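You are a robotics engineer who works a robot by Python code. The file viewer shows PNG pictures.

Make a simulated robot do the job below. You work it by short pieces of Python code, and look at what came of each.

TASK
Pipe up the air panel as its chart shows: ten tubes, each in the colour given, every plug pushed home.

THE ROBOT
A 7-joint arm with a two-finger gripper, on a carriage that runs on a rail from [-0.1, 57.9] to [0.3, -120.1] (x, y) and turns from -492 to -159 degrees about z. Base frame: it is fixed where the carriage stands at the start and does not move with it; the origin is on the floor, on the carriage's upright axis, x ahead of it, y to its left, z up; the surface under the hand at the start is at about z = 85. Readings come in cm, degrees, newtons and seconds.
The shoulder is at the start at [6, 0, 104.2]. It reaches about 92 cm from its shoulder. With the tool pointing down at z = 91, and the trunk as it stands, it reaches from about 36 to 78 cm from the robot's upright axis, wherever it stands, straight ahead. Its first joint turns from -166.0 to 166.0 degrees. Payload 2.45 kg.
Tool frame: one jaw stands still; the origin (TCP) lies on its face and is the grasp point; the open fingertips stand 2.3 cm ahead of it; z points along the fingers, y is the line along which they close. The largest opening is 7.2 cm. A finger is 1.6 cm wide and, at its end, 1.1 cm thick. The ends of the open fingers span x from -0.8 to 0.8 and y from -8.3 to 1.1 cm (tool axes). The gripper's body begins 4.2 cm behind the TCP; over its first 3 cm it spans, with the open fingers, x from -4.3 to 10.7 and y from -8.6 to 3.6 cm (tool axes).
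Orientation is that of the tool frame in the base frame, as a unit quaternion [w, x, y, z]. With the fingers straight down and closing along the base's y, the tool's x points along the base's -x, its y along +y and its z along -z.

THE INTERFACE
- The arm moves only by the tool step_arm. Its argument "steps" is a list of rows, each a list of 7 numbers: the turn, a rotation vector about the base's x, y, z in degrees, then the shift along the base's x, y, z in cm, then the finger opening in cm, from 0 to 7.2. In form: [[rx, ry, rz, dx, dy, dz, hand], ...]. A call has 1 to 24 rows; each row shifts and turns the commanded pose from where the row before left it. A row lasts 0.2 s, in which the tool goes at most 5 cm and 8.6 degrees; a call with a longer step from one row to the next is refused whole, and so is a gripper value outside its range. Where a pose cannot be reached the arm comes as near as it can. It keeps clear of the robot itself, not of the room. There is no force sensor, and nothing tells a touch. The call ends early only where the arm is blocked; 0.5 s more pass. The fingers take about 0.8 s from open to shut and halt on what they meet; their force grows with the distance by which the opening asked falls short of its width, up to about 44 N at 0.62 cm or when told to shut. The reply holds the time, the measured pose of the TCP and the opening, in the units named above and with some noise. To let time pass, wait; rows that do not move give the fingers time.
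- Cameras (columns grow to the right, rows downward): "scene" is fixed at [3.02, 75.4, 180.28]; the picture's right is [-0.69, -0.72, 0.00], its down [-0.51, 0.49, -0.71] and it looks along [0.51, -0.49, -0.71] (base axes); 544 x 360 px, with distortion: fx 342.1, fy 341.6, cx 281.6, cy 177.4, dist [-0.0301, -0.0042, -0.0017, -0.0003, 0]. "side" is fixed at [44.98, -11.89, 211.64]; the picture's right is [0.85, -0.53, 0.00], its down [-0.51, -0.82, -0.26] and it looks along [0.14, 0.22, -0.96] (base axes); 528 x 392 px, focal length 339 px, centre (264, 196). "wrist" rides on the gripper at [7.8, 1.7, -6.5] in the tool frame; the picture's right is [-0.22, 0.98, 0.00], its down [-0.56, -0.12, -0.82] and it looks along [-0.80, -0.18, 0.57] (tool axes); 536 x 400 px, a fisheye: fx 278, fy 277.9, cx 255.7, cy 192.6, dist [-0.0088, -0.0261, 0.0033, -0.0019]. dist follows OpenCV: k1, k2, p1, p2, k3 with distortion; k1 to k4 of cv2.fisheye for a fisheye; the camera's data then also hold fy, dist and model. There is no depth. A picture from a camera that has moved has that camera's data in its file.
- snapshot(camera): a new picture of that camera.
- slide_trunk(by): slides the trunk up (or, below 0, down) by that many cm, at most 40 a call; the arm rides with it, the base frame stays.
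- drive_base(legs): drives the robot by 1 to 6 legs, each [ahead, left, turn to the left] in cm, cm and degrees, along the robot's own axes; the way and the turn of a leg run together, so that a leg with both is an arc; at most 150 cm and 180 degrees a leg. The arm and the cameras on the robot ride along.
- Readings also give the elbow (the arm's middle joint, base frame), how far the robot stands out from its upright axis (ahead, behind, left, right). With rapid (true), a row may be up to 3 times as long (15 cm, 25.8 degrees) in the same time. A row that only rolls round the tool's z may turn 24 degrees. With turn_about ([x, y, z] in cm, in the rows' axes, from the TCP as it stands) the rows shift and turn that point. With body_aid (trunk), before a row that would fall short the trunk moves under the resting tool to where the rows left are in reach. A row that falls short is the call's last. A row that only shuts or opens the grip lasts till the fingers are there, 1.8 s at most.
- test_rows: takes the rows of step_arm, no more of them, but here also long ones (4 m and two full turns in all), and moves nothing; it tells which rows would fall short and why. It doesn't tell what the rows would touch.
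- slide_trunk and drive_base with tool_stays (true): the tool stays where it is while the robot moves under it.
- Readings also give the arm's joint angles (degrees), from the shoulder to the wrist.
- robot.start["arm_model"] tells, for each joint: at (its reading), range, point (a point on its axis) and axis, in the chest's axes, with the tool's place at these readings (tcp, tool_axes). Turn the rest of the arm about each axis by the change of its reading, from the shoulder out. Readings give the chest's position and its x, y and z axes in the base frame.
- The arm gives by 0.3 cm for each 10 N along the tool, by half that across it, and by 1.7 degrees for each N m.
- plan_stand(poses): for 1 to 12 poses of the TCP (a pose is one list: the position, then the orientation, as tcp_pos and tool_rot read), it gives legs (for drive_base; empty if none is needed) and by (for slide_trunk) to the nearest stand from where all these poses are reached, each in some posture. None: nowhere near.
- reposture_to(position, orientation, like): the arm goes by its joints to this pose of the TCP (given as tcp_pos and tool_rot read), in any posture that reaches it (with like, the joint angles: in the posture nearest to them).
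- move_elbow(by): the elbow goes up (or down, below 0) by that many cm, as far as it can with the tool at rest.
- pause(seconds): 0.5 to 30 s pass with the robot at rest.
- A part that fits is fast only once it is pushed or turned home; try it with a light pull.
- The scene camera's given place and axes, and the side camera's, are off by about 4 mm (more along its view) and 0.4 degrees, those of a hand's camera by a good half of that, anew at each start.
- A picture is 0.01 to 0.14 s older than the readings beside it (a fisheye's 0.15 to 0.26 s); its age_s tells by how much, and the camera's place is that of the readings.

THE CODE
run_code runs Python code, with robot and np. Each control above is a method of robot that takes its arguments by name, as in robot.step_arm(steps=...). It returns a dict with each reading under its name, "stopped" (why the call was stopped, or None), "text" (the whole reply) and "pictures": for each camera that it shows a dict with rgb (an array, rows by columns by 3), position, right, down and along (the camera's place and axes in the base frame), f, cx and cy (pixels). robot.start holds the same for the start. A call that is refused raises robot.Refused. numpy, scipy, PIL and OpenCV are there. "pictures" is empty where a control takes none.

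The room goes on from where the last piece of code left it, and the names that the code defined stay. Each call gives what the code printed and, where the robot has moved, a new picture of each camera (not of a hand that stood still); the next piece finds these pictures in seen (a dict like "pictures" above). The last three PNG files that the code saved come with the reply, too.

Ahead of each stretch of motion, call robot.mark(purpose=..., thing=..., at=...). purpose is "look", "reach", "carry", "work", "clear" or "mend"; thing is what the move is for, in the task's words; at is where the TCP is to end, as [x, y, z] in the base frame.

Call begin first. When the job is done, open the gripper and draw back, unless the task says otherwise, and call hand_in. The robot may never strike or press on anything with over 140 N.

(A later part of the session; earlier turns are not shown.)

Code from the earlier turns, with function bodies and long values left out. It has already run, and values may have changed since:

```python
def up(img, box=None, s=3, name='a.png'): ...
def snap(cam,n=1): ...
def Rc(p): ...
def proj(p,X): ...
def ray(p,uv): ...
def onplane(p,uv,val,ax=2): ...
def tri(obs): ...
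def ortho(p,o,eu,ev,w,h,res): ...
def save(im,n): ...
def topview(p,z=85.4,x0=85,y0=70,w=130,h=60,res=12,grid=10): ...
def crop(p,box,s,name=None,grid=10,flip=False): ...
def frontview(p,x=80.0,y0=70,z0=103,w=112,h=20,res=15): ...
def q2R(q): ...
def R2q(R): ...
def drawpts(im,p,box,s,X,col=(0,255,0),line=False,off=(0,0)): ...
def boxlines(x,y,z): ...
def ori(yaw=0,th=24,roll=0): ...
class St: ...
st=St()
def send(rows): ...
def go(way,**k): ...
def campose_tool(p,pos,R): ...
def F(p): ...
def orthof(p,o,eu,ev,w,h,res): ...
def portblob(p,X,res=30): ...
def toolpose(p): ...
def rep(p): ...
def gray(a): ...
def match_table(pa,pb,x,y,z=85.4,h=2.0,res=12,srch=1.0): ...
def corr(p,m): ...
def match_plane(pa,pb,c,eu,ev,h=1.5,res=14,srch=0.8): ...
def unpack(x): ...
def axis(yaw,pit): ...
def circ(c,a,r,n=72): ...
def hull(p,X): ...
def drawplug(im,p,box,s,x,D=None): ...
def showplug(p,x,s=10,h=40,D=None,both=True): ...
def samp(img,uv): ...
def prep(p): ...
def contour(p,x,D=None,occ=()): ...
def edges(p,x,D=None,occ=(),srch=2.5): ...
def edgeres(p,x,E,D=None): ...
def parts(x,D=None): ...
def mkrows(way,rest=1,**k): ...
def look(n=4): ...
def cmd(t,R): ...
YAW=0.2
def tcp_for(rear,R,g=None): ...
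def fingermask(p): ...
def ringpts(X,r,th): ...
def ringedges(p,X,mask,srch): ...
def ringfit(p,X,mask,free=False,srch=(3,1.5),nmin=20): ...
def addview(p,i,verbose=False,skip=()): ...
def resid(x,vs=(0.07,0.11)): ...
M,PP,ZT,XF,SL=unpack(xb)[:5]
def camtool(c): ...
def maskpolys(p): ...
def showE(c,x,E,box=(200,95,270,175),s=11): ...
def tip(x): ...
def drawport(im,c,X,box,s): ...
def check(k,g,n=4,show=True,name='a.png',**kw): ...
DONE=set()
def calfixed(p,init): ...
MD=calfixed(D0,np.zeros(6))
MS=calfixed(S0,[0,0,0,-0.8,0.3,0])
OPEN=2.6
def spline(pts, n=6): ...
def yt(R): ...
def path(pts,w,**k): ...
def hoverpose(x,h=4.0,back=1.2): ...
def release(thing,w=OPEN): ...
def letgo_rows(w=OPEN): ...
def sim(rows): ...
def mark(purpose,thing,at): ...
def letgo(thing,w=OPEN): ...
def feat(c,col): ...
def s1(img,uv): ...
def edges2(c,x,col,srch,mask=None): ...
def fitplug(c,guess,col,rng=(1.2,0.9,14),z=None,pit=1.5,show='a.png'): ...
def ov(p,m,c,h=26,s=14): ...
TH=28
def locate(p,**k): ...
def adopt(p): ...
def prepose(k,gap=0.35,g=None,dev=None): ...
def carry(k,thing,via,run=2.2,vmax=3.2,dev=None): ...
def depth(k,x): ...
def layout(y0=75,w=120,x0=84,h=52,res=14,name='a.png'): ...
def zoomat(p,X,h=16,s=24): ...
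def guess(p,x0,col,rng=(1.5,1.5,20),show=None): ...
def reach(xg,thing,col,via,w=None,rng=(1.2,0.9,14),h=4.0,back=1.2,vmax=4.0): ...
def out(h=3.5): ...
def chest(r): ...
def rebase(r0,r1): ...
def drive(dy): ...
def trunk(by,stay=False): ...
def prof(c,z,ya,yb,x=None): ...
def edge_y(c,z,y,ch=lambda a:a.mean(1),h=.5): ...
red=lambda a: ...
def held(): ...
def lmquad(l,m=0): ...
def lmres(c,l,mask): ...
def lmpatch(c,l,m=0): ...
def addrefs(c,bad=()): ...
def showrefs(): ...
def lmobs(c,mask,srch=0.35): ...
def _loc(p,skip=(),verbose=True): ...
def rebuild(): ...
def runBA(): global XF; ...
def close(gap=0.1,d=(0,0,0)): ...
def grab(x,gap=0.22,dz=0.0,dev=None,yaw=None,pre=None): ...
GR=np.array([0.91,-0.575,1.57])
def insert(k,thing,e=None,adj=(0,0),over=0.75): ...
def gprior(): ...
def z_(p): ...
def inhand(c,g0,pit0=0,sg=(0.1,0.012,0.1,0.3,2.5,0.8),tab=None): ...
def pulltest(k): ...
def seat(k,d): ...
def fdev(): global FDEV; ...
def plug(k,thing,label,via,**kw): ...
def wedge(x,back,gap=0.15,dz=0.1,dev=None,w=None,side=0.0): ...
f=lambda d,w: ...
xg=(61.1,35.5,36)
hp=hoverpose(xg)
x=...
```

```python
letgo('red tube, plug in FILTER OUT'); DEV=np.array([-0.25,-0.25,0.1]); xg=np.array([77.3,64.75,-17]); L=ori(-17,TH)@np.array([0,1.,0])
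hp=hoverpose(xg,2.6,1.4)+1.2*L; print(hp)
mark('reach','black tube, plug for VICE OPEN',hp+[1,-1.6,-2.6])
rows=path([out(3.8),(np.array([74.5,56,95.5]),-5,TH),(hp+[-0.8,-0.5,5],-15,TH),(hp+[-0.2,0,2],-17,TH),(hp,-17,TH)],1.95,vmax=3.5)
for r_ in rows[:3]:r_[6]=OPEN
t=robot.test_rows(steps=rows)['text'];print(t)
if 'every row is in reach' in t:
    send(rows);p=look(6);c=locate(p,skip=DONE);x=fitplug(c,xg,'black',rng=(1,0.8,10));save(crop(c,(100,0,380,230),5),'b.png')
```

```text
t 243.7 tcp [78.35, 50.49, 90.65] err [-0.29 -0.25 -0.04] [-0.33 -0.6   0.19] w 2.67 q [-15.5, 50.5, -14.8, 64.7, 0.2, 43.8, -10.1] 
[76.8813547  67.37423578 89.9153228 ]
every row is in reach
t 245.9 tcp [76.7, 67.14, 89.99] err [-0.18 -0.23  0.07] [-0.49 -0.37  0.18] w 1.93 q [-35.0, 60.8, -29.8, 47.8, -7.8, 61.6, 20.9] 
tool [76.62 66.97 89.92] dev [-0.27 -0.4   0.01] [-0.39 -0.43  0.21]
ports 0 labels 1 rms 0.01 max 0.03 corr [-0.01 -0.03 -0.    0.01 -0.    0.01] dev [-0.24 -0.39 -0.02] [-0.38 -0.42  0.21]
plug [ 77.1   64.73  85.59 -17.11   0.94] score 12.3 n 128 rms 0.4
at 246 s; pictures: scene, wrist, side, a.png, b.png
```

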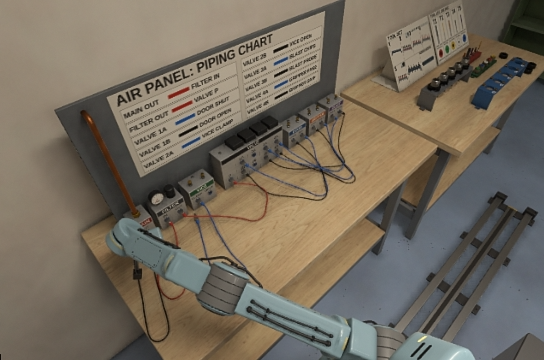

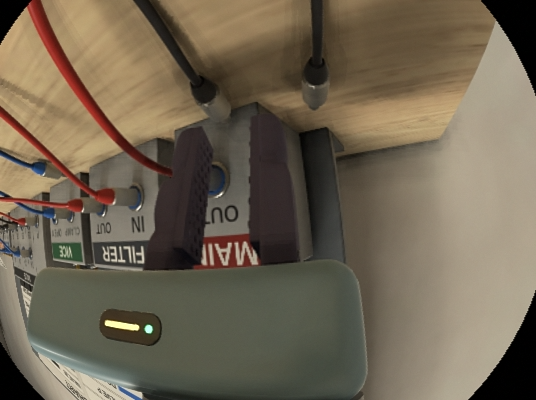

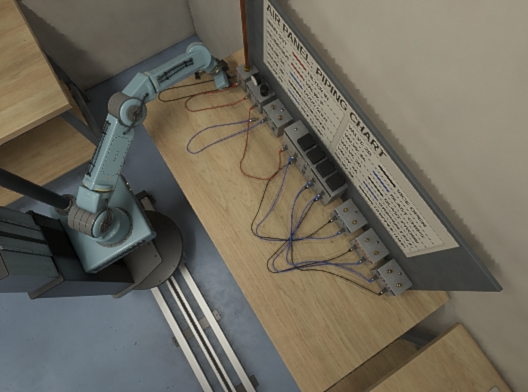

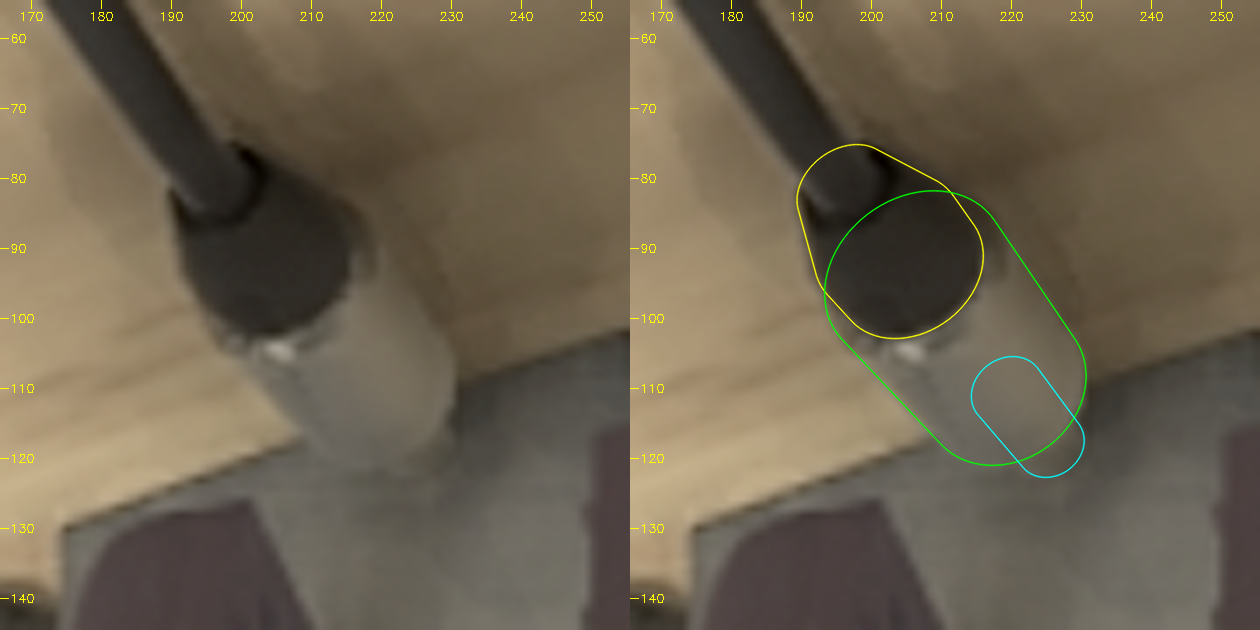

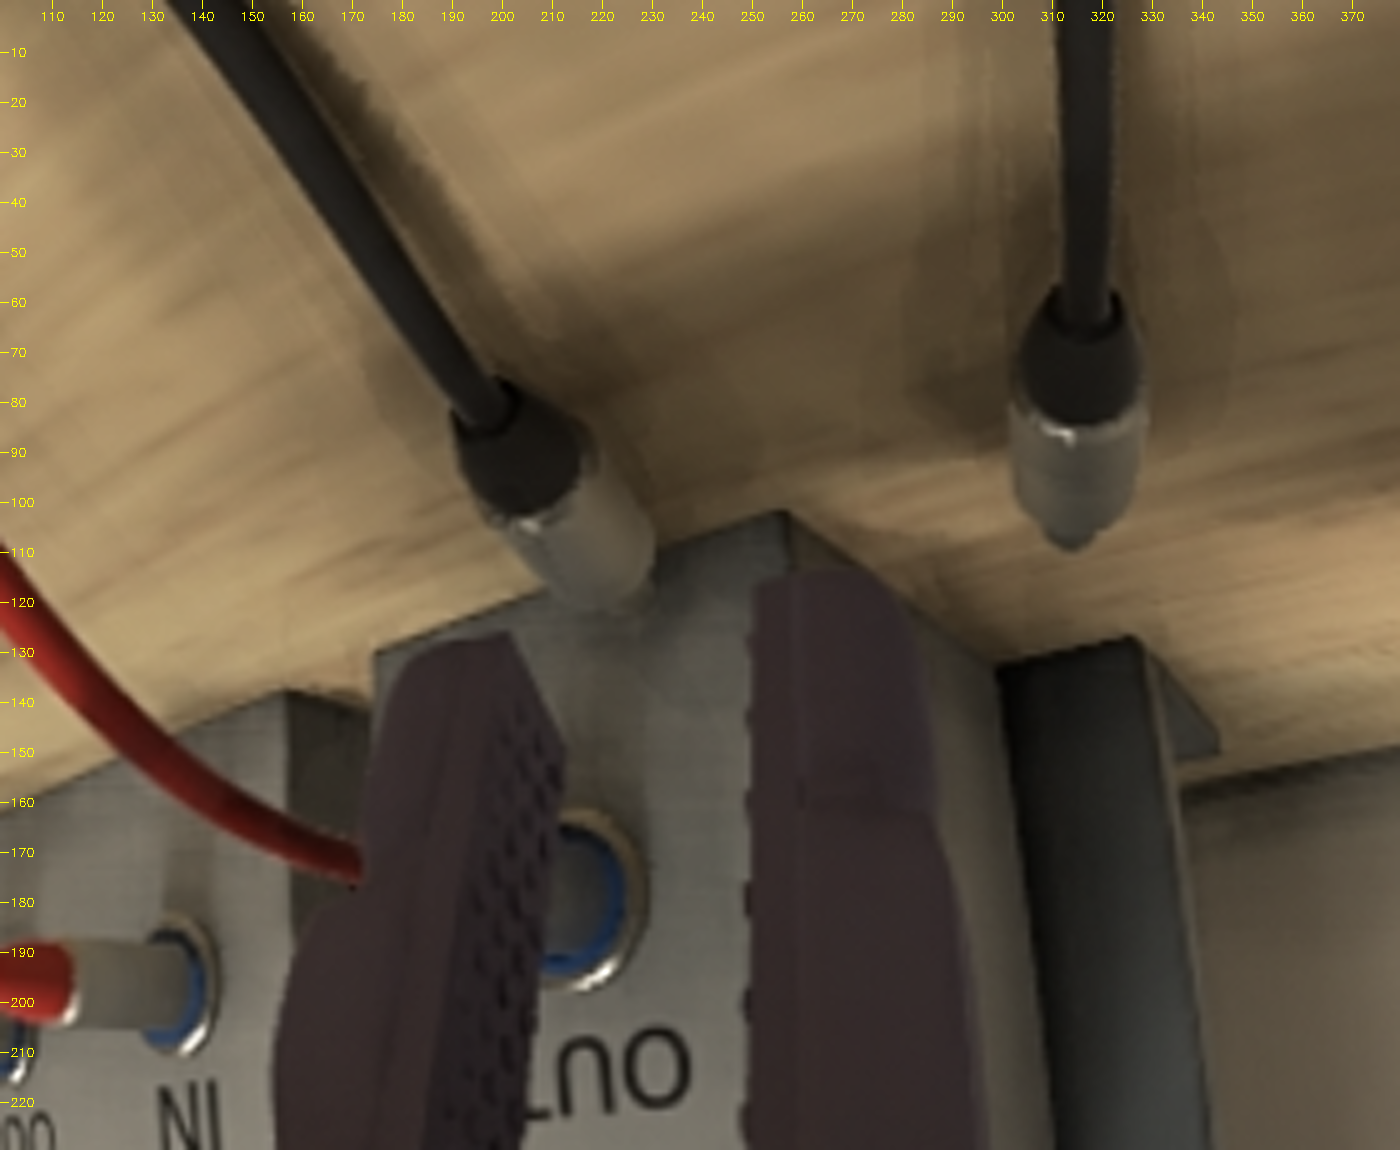

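```python
yw=-18.0;R=ori(yw,TH);a=axis(yw,0);L=R@np.array([0,1.,0])
G2=GR+R.T@(0.38*a);print(G2)
tg=np.array([x[0],x[1],ZT+.65])-R@(G2+[0,-0.28-0.08,0]);dev=np.array([-0.22,-0.15,0.1]);print(tg)
t1=tg+[0,0,1.55]-0.35*a-dev
send(path([(t1+0.5*L+[0,0,0.15],yw,TH),(t1,yw,TH)],1.95,vmax=1.0))
p=look(6);c=locate(p,skip=DONE);x2=fitplug(c,x[[0,1,3]],'black',rng=(.5,.5,4));t_,R_=camtool(c);d=x2[:3]-t_;print('plug rel: along',(d@a).round(2),'lat',(d@L).round(2),'z',d[2].round(2))
```

```text
[ 0.57447991 -0.575       1.74839919]
[77.09050696 65.71867249 87.4153228 ]
t 247.1 tcp [76.82, 65.73, 88.92] err [-0.16 -0.25  0.05] [-0.55 -0.74  0.23] w 1.89 q [-34.5, 60.6, -29.8, 50.2, -7.1, 59.0, 21.9] 
tool [76.73 65.67 89.01] dev [-0.25 -0.31  0.15] [-0.55 -0.62  0.19]
ports 0 labels 1 rms 0.04 max 0.06 corr [ 0.   -0.08  0.01  0.02  0.    0.01] dev [-0.2  -0.29  0.07] [-0.53 -0.61  0.19]
plug [ 77.21  64.68  85.49 -16.72   1.77] score 12.5 n 127 rms 0.36
plug rel: along 0.73 lat -0.83 z -3.45
at 247 s; pictures: scene, wrist, side, a.png
```

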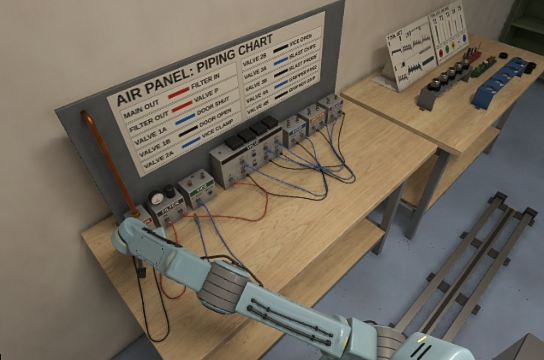

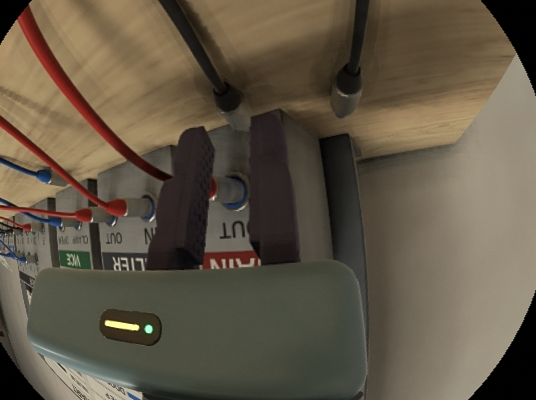

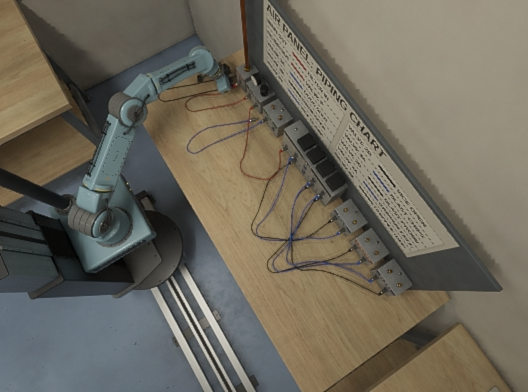

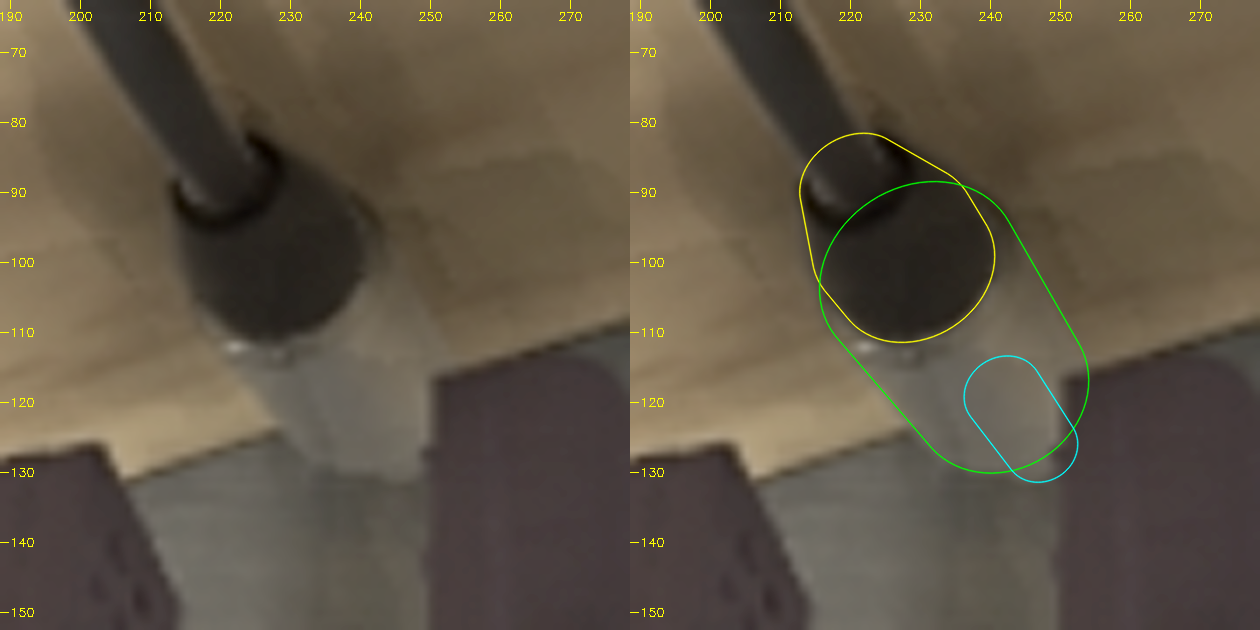

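```python
def held2(g):
    p=look(4);c=locate(p,skip=DONE);v,xx,E=inhand(c,g,tab=ZT+.65)
    print('grip',v.round(2),'plug',xx.round(2));save(np.hstack([crop(c,(170,80,290,180),7),showE(c,xx,E,box=(200,80,270,180),s=7)]),'a.png');st.g=v;return v
d=0.33*a+0.06*L+[0,0,-1.58]
send([f(d*0.3,1.95),f(d*0.45,1.95),f(d*0.25,1.95),f(-0.12*L,1.95),[0,0,0,0,0,0,0.0]]);v=held2(G2)
```

```text
t 248.7 tcp [77.07, 65.59, 87.5] err [-0.2  -0.23  0.21] [-0.61 -0.74 -0.02] w 1.14 q [-34.2, 61.8, -29.5, 50.5, -6.5, 57.2, 22.7] 
tool [76.94 65.64 87.37] dev [-0.33 -0.18  0.08] [-0.34 -0.68  0.2 ]
no landmarks
grip [ 0.72 -0.59  1.58  0.39 -0.12  0.23] plug [ 76.92  65.04  85.64 -17.4    0.62]
at 249 s; pictures: scene, wrist, side, a.png
```

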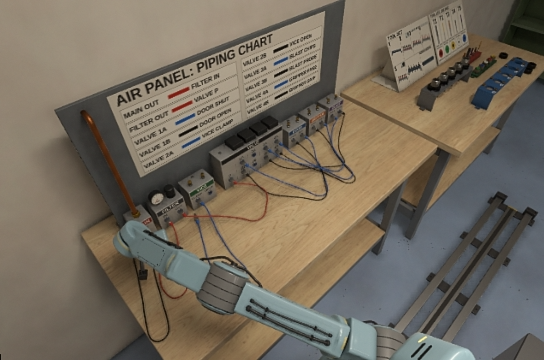

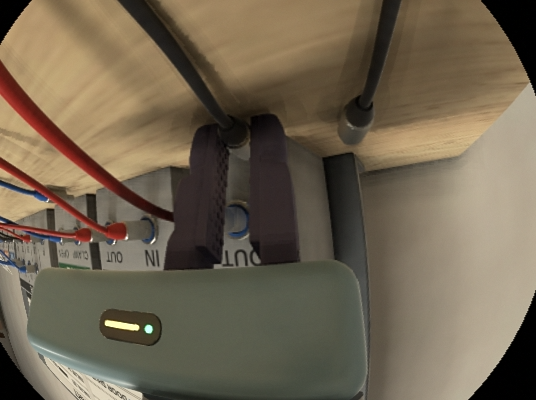

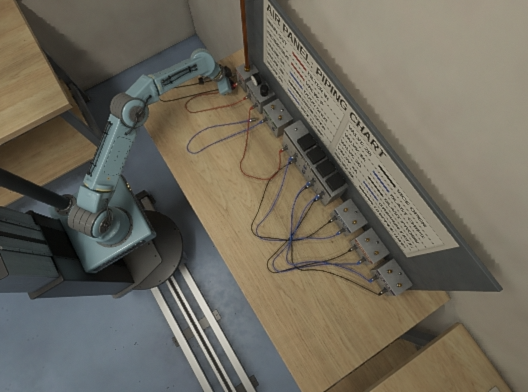

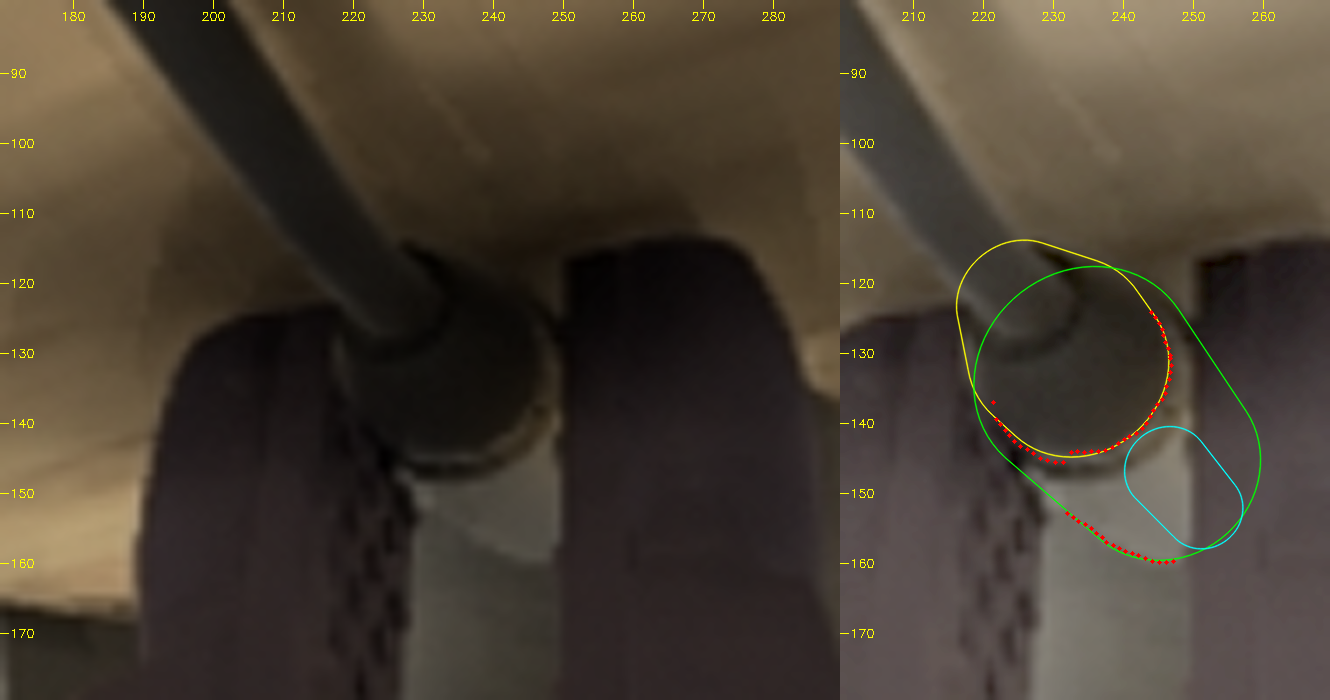

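```python
st.g[:3]=[0.63,-0.575,1.68];FDEV=np.array([-0.25,-0.05,0.05])
x=carry('VOPEN','black tube, plug into VICE OPEN',[(st.p-1.4*a+0.9*L+[0,0,1.6],-18,TH),(np.array([74,68.5,96]),-16,TH),(np.array([71.5,58,100.5]),-8,TH),(np.array([71,41,98.5]),-1,TH),(np.array([72,38.2,93.5]),YAW,TH)],vmax=3.0)
layout(y0=80,w=70,res=20,h=42,name='b.png')
```

```text
t 253.1 tcp [76.53, 37.84, 90.6] err [-0.11 -0.23 -0.11] [-0.19 -0.6   0.11] w 1.14 q [-3.1, 46.2, -11.7, 73.1, 7.1, 39.0, -24.8] 
tool [76.45 37.66 90.66] dev [-0.2  -0.41 -0.06] [-0.29 -0.42 -0.15]
ports 2 labels 9 rms 0.18 max 0.48 corr [ 0.07  0.02 -0.11 -0.01  0.02 -0.02] dev [-0.25 -0.3  -0.01] [-0.31 -0.43 -0.12]
grip [ 0.66 -0.58  1.65  0.38  0.43  0.26] plug [76.6  37.19 88.94  0.46  0.86] tip-port [-0.38 -0.25  0.01]
at 253 s; pictures: scene, wrist, side, a.png, b.png
```

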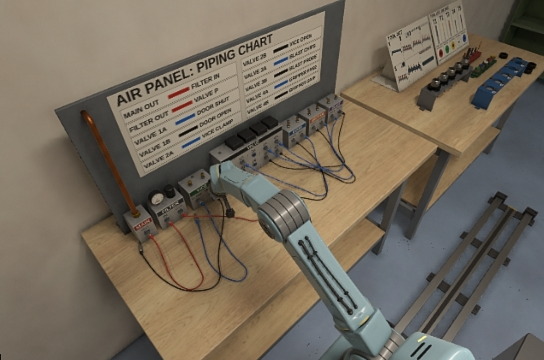

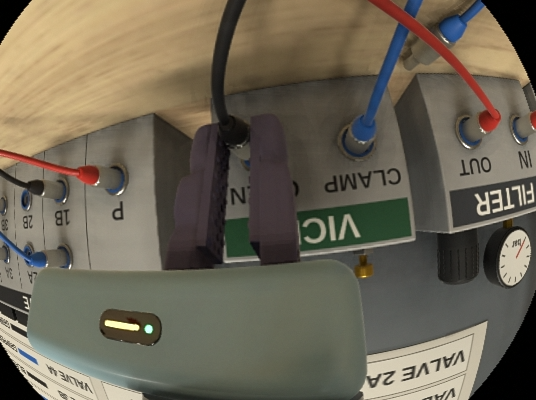

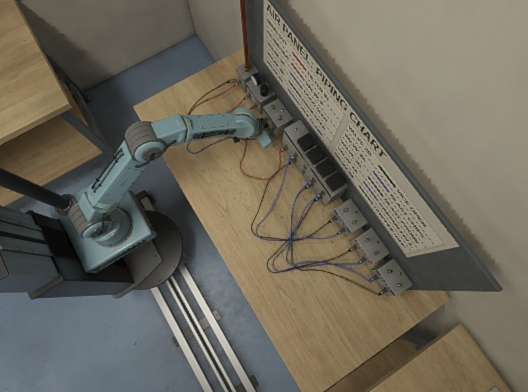

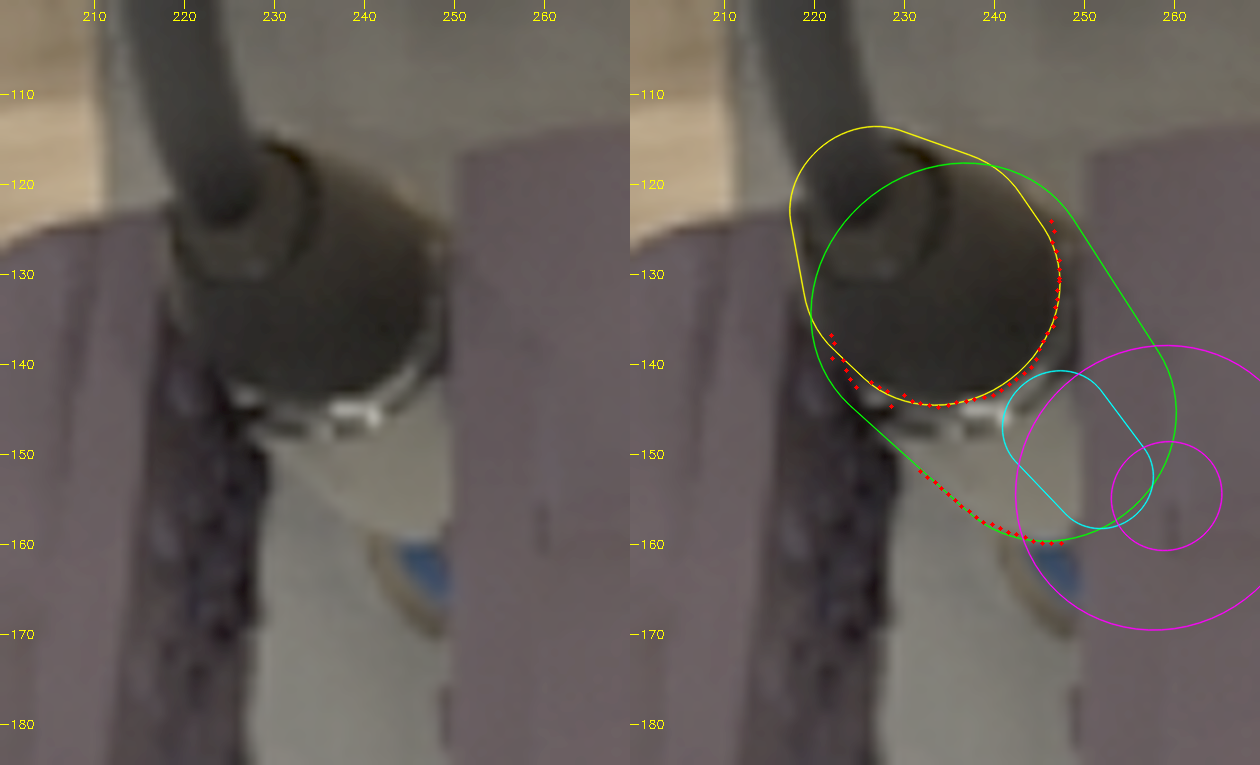

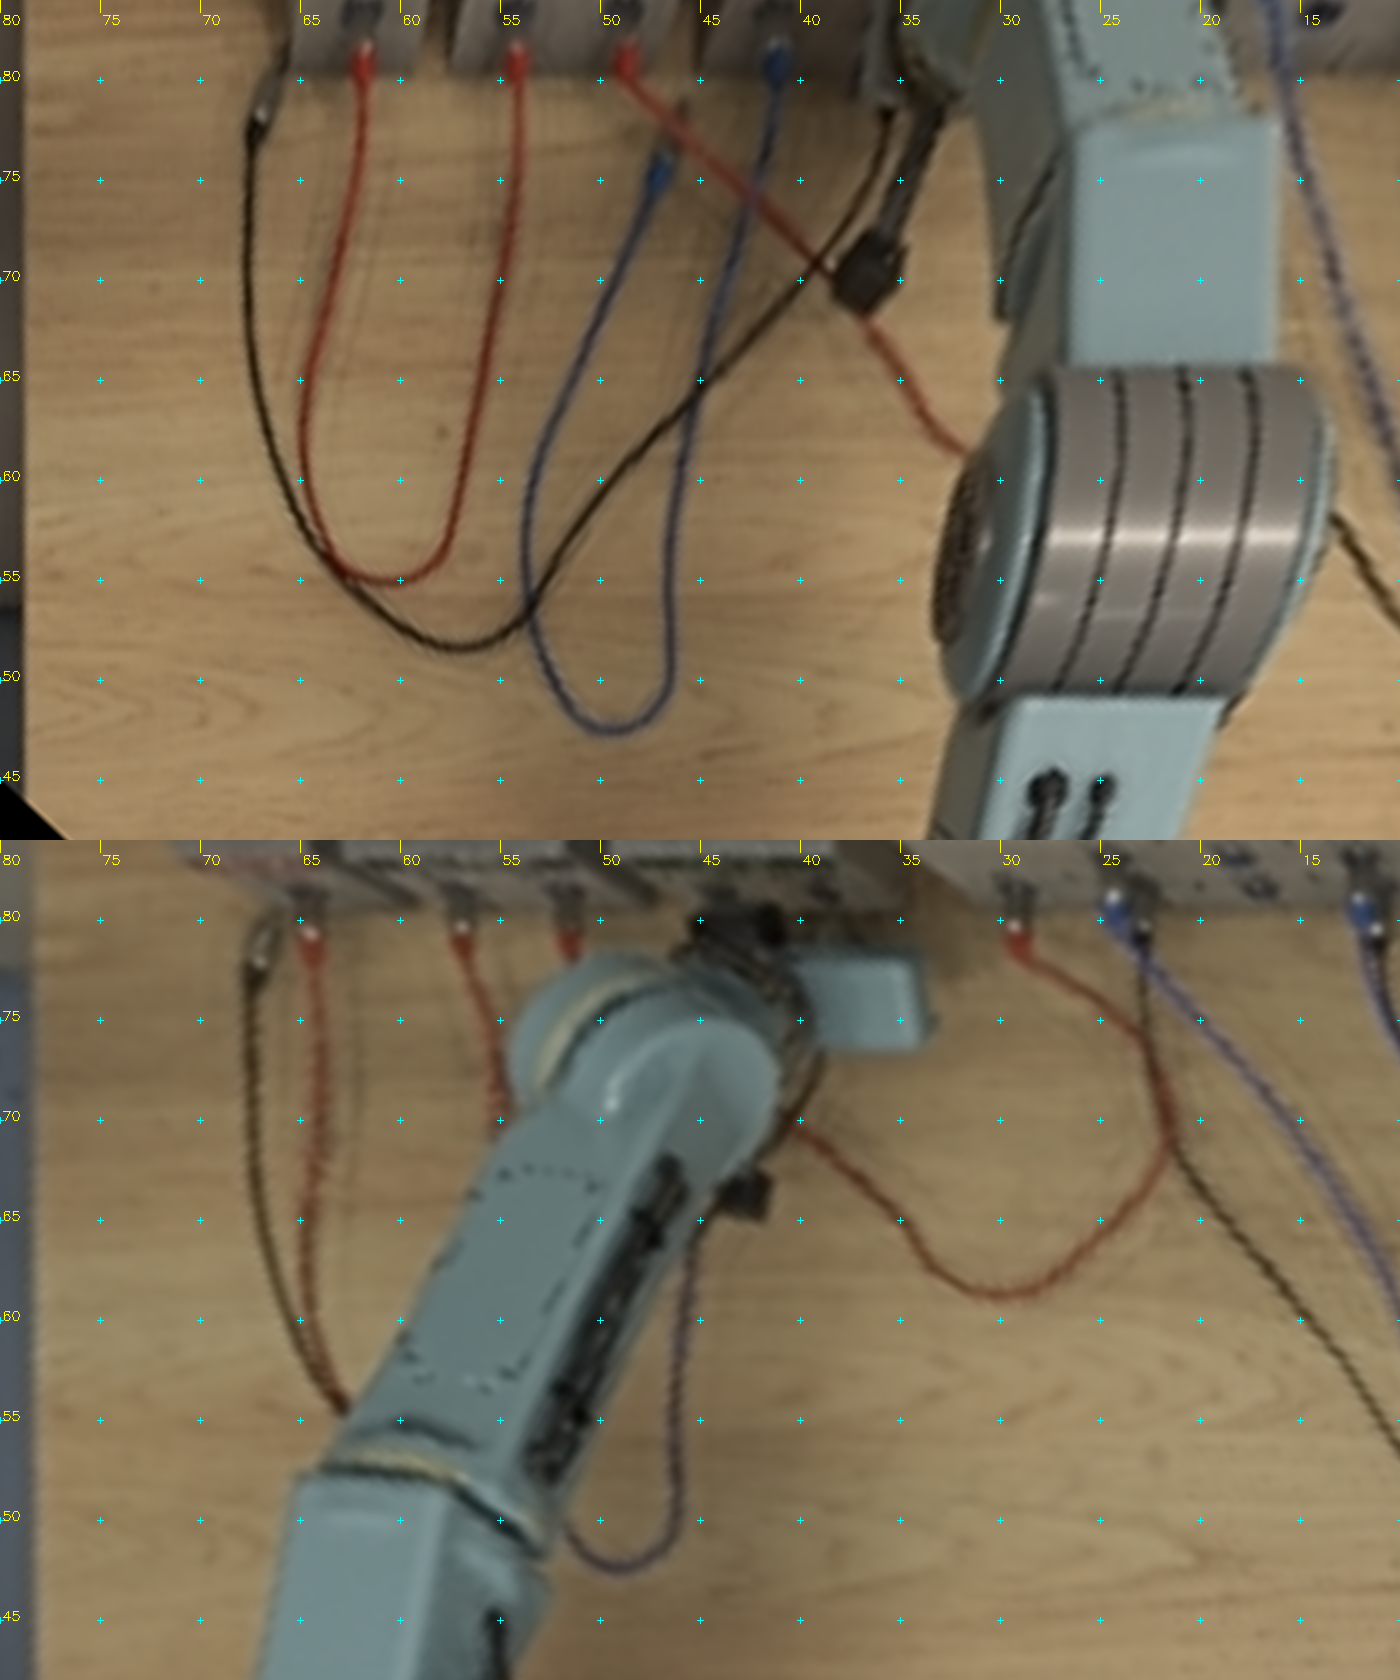

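```python
send([[0,0,0,0.15,0.26,0.0,0.0],[0]*7]);p,c,v,x=check('VOPEN',st.g[:3],pit0=st.g[4]);st.x=x;st.v=v;e=tip(x)-PP['VOPEN']
if abs(e[1])<0.15 and abs(e[2])<0.15: insert('VOPEN','black tube, push plug home in VICE OPEN')
```

```text
t 253.7 tcp [76.69, 38.11, 90.7] err [-0.1  -0.22 -0.01] [-0.19 -0.6   0.11] w 1.14 q [-3.5, 46.3, -11.8, 72.8, 7.0, 39.2, -24.5] 
tool [76.58 37.95 90.59] dev [-0.22 -0.38 -0.12] [-0.31 -0.62 -0.02]
ports 2 labels 10 rms 0.18 max 0.56 corr [-0.01  0.1  -0.1  -0.02 -0.09  0.02] dev [-0.28 -0.38 -0.  ] [-0.31 -0.63 -0.11]
grip [ 0.66 -0.58  1.63  0.44  0.46  0.08] plug [76.72 37.36 88.96  0.53  1.09] tip-port [-0.26 -0.08  0.04]
t 254.6 tcp [77.7, 38.13, 90.63] err [-0.31 -0.28 -0.04] [-0.36 -0.49 -0.17] w 1.14 q [-3.5, 47.9, -12.2, 69.4, 6.3, 41.4, -24.4] 
tool [77.57 37.92 90.76] dev [-0.43 -0.49  0.09] [-0.27 -0.3  -0.34]
ports 1 labels 8 rms 0.24 max 0.53 corr [ 0.05 -0.09 -0.19  0.01  0.06  0.01] dev [-0.58 -0.37  0.04] [-0.25 -0.3  -0.29]
grip [ 0.65 -0.58  1.66  0.23  1.48  0.26] plug [77.63 37.45 88.95  0.15  1.78] tip-port [ 0.65 -0.01  0.07]
t 255.6 tcp [78.2, 38.05, 90.76] err [-1.08 -0.36  0.09] [-0.22  0.23 -0.26] w 1.14 q [-3.4, 49.6, -12.6, 66.0, 5.2, 44.5, -24.4] 
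tool [78.19 37.89 90.86] dev [-1.08 -0.51  0.19] [-0.28  0.31 -0.41]
ports 2 labels 8 rms 0.24 max 0.51 corr [ 0.09 -0.13 -0.01  0.02  0.03  0.04] dev [-1.05 -0.37  0.07] [-0.23  0.32 -0.38]
grip [ 0.64 -0.58  1.68  0.11  1.39  0.19] plug [78.43 37.45 88.96 -0.07  1.07] tip-port [ 1.46 -0.02  0.04]
t 256.5 tcp [78.1, 38.11, 90.66] err [-0.   -0.3  -0.01] [-0.33 -1.18  0.19] w 1.14 q [-3.2, 48.4, -11.8, 68.4, 6.3, 41.2, -24.6] 
tool [78.22 37.97 90.64] dev [ 0.12 -0.43 -0.03] [-0.36 -0.97  0.12]
ports 0 labels 8 rms 0.21 max 0.53 corr [-0.    0.01 -0.11  0.    0.01  0.02] dev [ 0.04 -0.39  0.01] [-0.33 -0.98  0.13]
grip [ 0.68 -0.57  1.64  0.27  1.47  0.3 ] plug [78.35 37.43 88.92  0.61  2.44] tip-port [ 1.37 -0.    0.08]
HOLDS [-0.03 -0.02 -0.07]
at 257 s; pictures: scene, wrist, side, a.png
```

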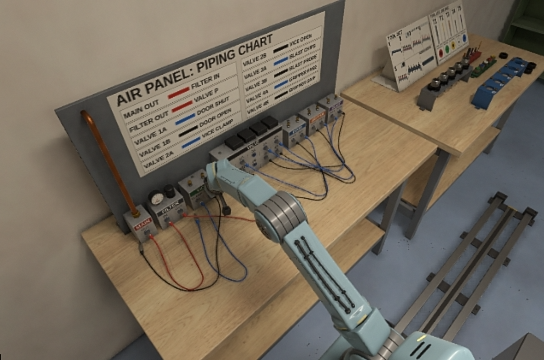

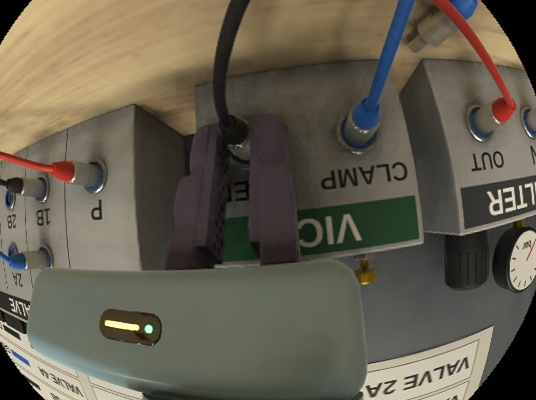

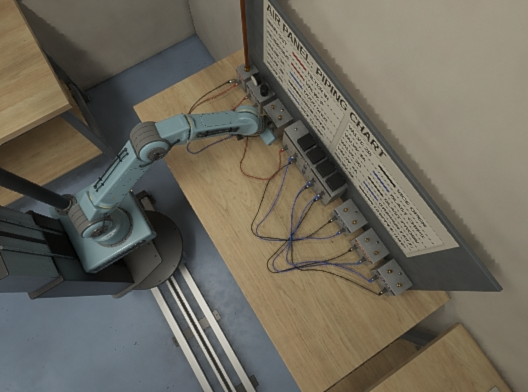

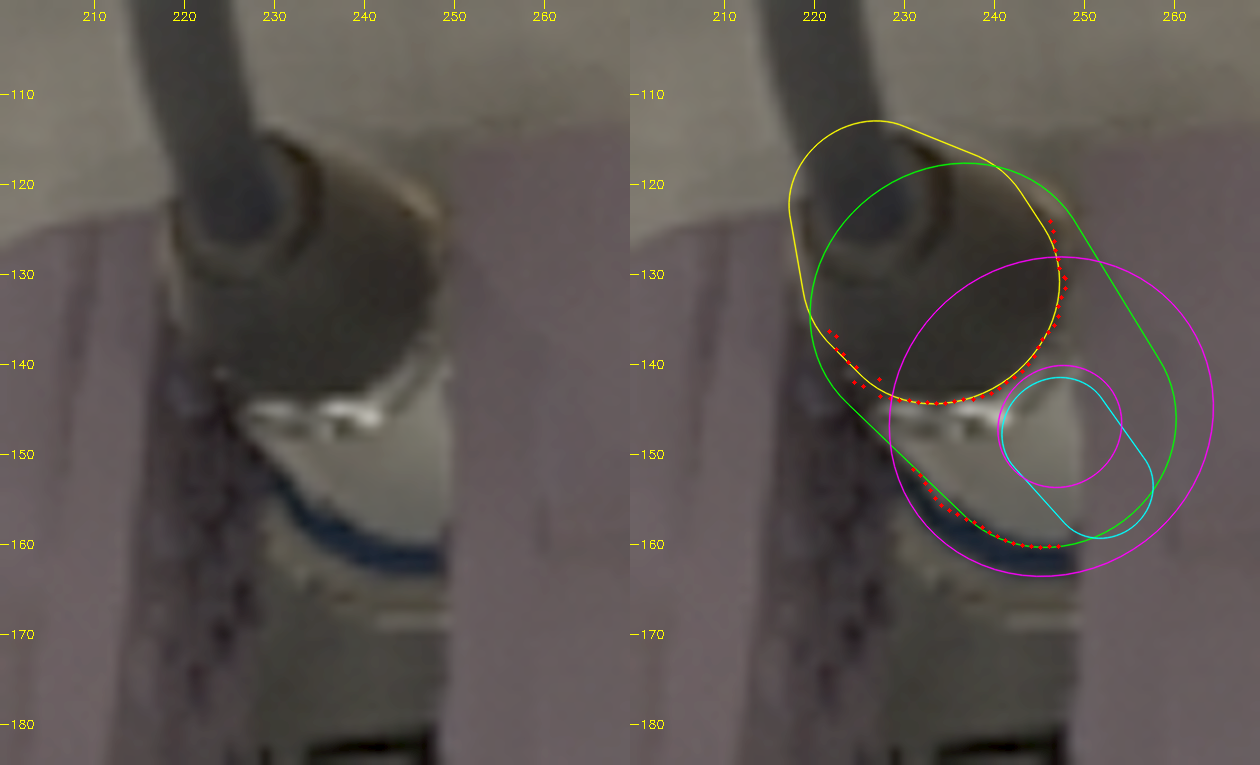

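```python
S=corr(snap('scene',10),MS);D=corr(snap('side',10),MD)
save(np.hstack([topview(p,z=ZT+.6,x0=85,y0=74,w=18,h=18,res=48,grid=1) for p in(S,D)]),'a.png')
save(topview(S,z=ZT+.4,x0=84,y0=75,w=50,h=40,res=28,grid=5),'b.png')
```

```text
at 257 s; pictures: a.png, b.png
```

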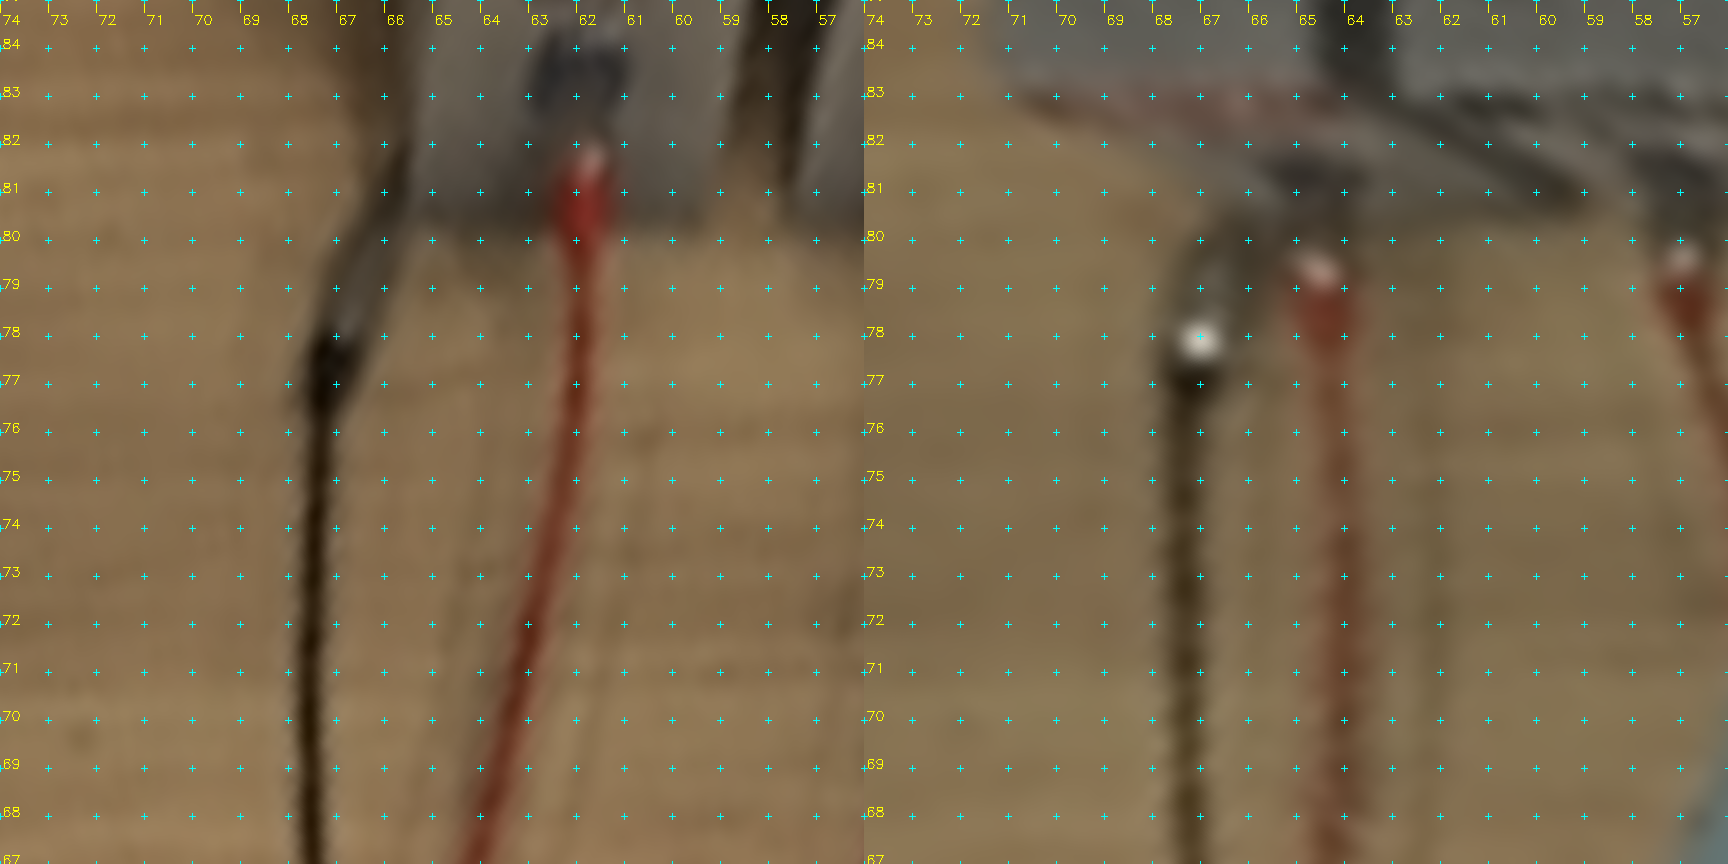

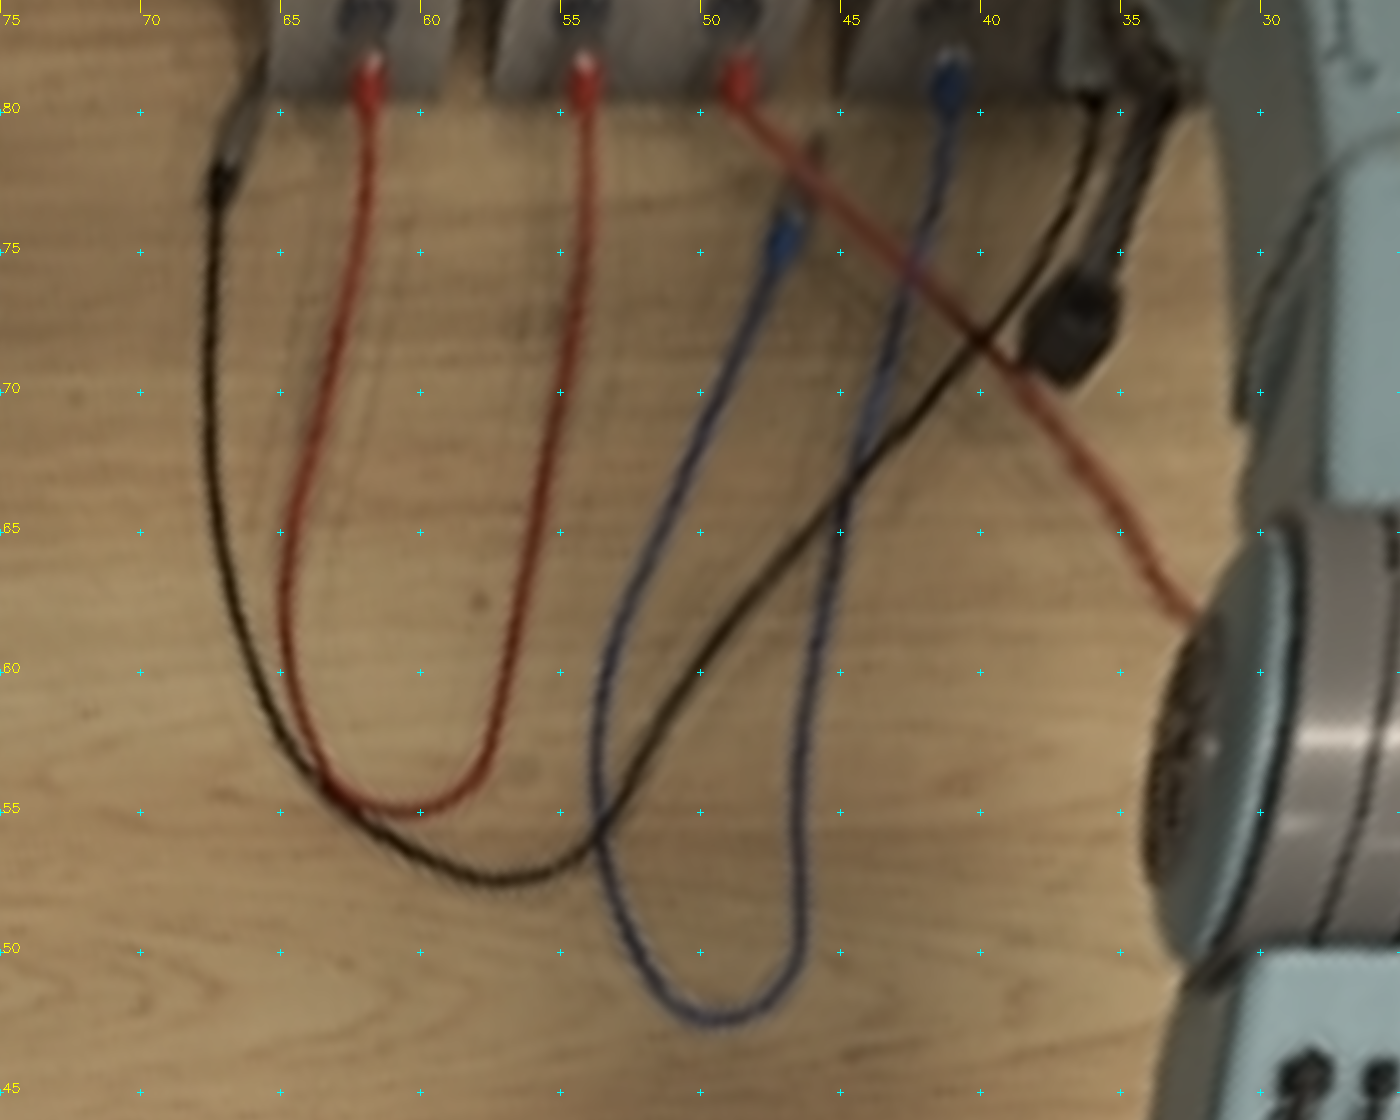

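```python
letgo('black tube, plug in VICE OPEN'); DEV=np.array([-0.22,-0.33,0.05]); xg=(77.8,67.0,-20); hp=hoverpose(xg,3.4,1.4); print(hp)
mark('reach','black tube, plug for VALVE 2B',hp+[1.3,-0.5,-3.4])
rows=path([out(3.8),(np.array([74,45,96]),-3,TH),(np.array([74.5,62,96]),-15,TH),(hp+[-0.5,-0.5,2.6],-20,TH),(hp,-20,TH)],2.25,vmax=4)
for r_ in rows[:4]:r_[6]=OPEN
t=robot.test_rows(steps=rows+[[0,0,0,1.5,-0.5,-3.4,2.25]])['text'];print(t)
if 'every row is in reach' in t:
    send(rows);p=look(6);c=locate(p,skip=DONE);x=fitplug(c,xg,'black',rng=(1,0.8,10))
```

```text
t 257.2 tcp [78.2, 38.17, 90.7] err [-0.15 -0.24  0.03] [ 0.14 -0.82  0.19] w 2.7 q [-3.1, 48.7, -11.7, 67.9, 6.3, 41.9, -24.7] 
[77.06610478 68.60834502 90.7653228 ]
every row is in reach
t 259.9 tcp [76.72, 68.32, 90.72] err [-0.35 -0.29 -0.05] [-0.49 -0.47  0.2 ] w 2.27 q [-35.8, 63.5, -33.6, 41.2, -7.4, 68.6, 22.1] 
tool [76.79 68.28 90.81] dev [-0.28 -0.33  0.04] [-0.51 -0.38  0.17]
ports 0 labels 2 rms 0.06 max 0.11 corr [-0.03 -0.08 -0.01  0.02 -0.01  0.02] dev [-0.28 -0.32 -0.04] [-0.48 -0.37  0.16]
plug [ 77.63  66.97  85.6  -17.01   1.66] score 13.5 n 143 rms 0.26
at 260 s; pictures: scene, wrist, side, a.png
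```

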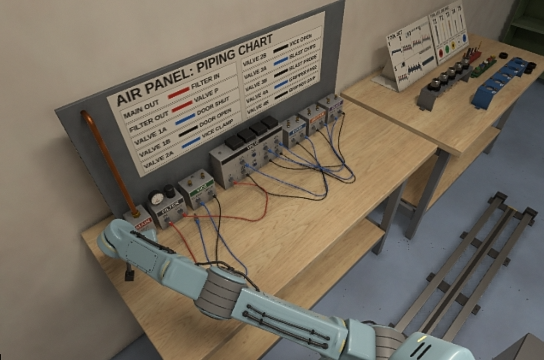

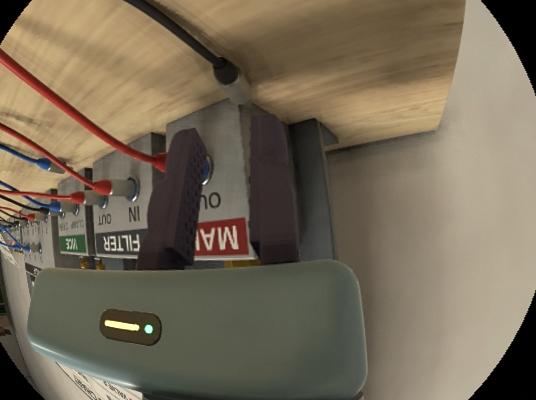

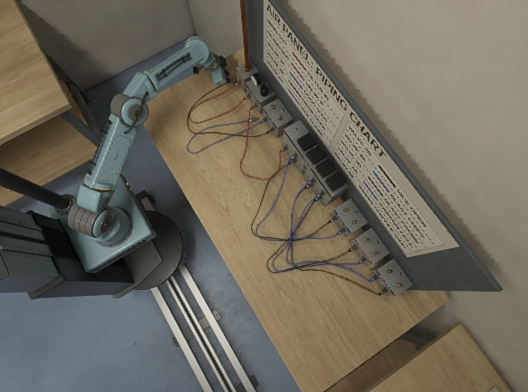

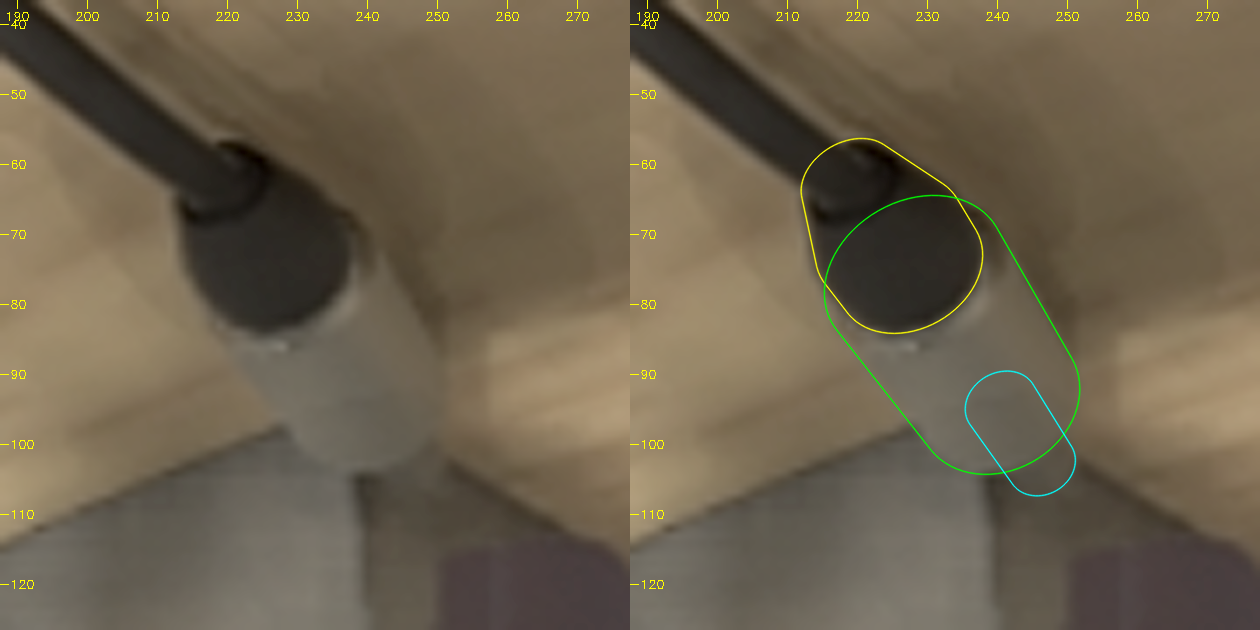

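```python
if grab(x,gap=0.24,dev=np.array([-0.27,-0.28,0.08]),yaw=-18):
    a=axis(-18,0);FDEV=np.array([-0.2,-0.2,0.03]);pe=prepose('2B');mark('carry','black tube, plug into VALVE 2B',pe+[1.85,0,0])
    rows=path([(st.p-1.6*a+[0,0.4,1.8],-18,TH),(np.array([72,69.5,96]),-17,TH),(np.array([60,63,103.]),-12,TH),(np.array([56,45,104.]),-4,TH),(np.array([62,27,103.]),YAW,TH)],0.0,vmax=3.6,rest=0);print(len(rows))
    t=robot.test_rows(steps=rows[:24])['text'];print(t)
    if 'every row is in reach' in t:
        send(rows);layout(y0=70,w=75,res=19,h=44,name='b.png')
```

```text
t 261.9 tcp [78.05, 67.64, 87.46] err [-0.15 -0.33  0.12] [-0.35 -0.55  0.03] w 1.16 q [-34.3, 65.8, -31.9, 41.7, -5.9, 63.8, 21.6] 
tool [77.85 67.6  87.49] dev [-0.36 -0.37  0.15] [-0.39 -0.45 -0.01]
no landmarks
grip [ 0.9  -0.58  1.59  0.36  0.37 -0.03] plug [ 77.67  67.07  85.67 -17.64   0.92]
19
every row is in reach
t 266.2 tcp [62.1, 26.72, 103.2] err [ 0.1  -0.28  0.2 ] [-0.3  -0.71  0.08] w 1.1 q [-0.6, 23.2, -24.1, 93.7, 16.4, 47.1, -49.8]
at 266 s; pictures: scene, wrist, side, a.png, b.png
```

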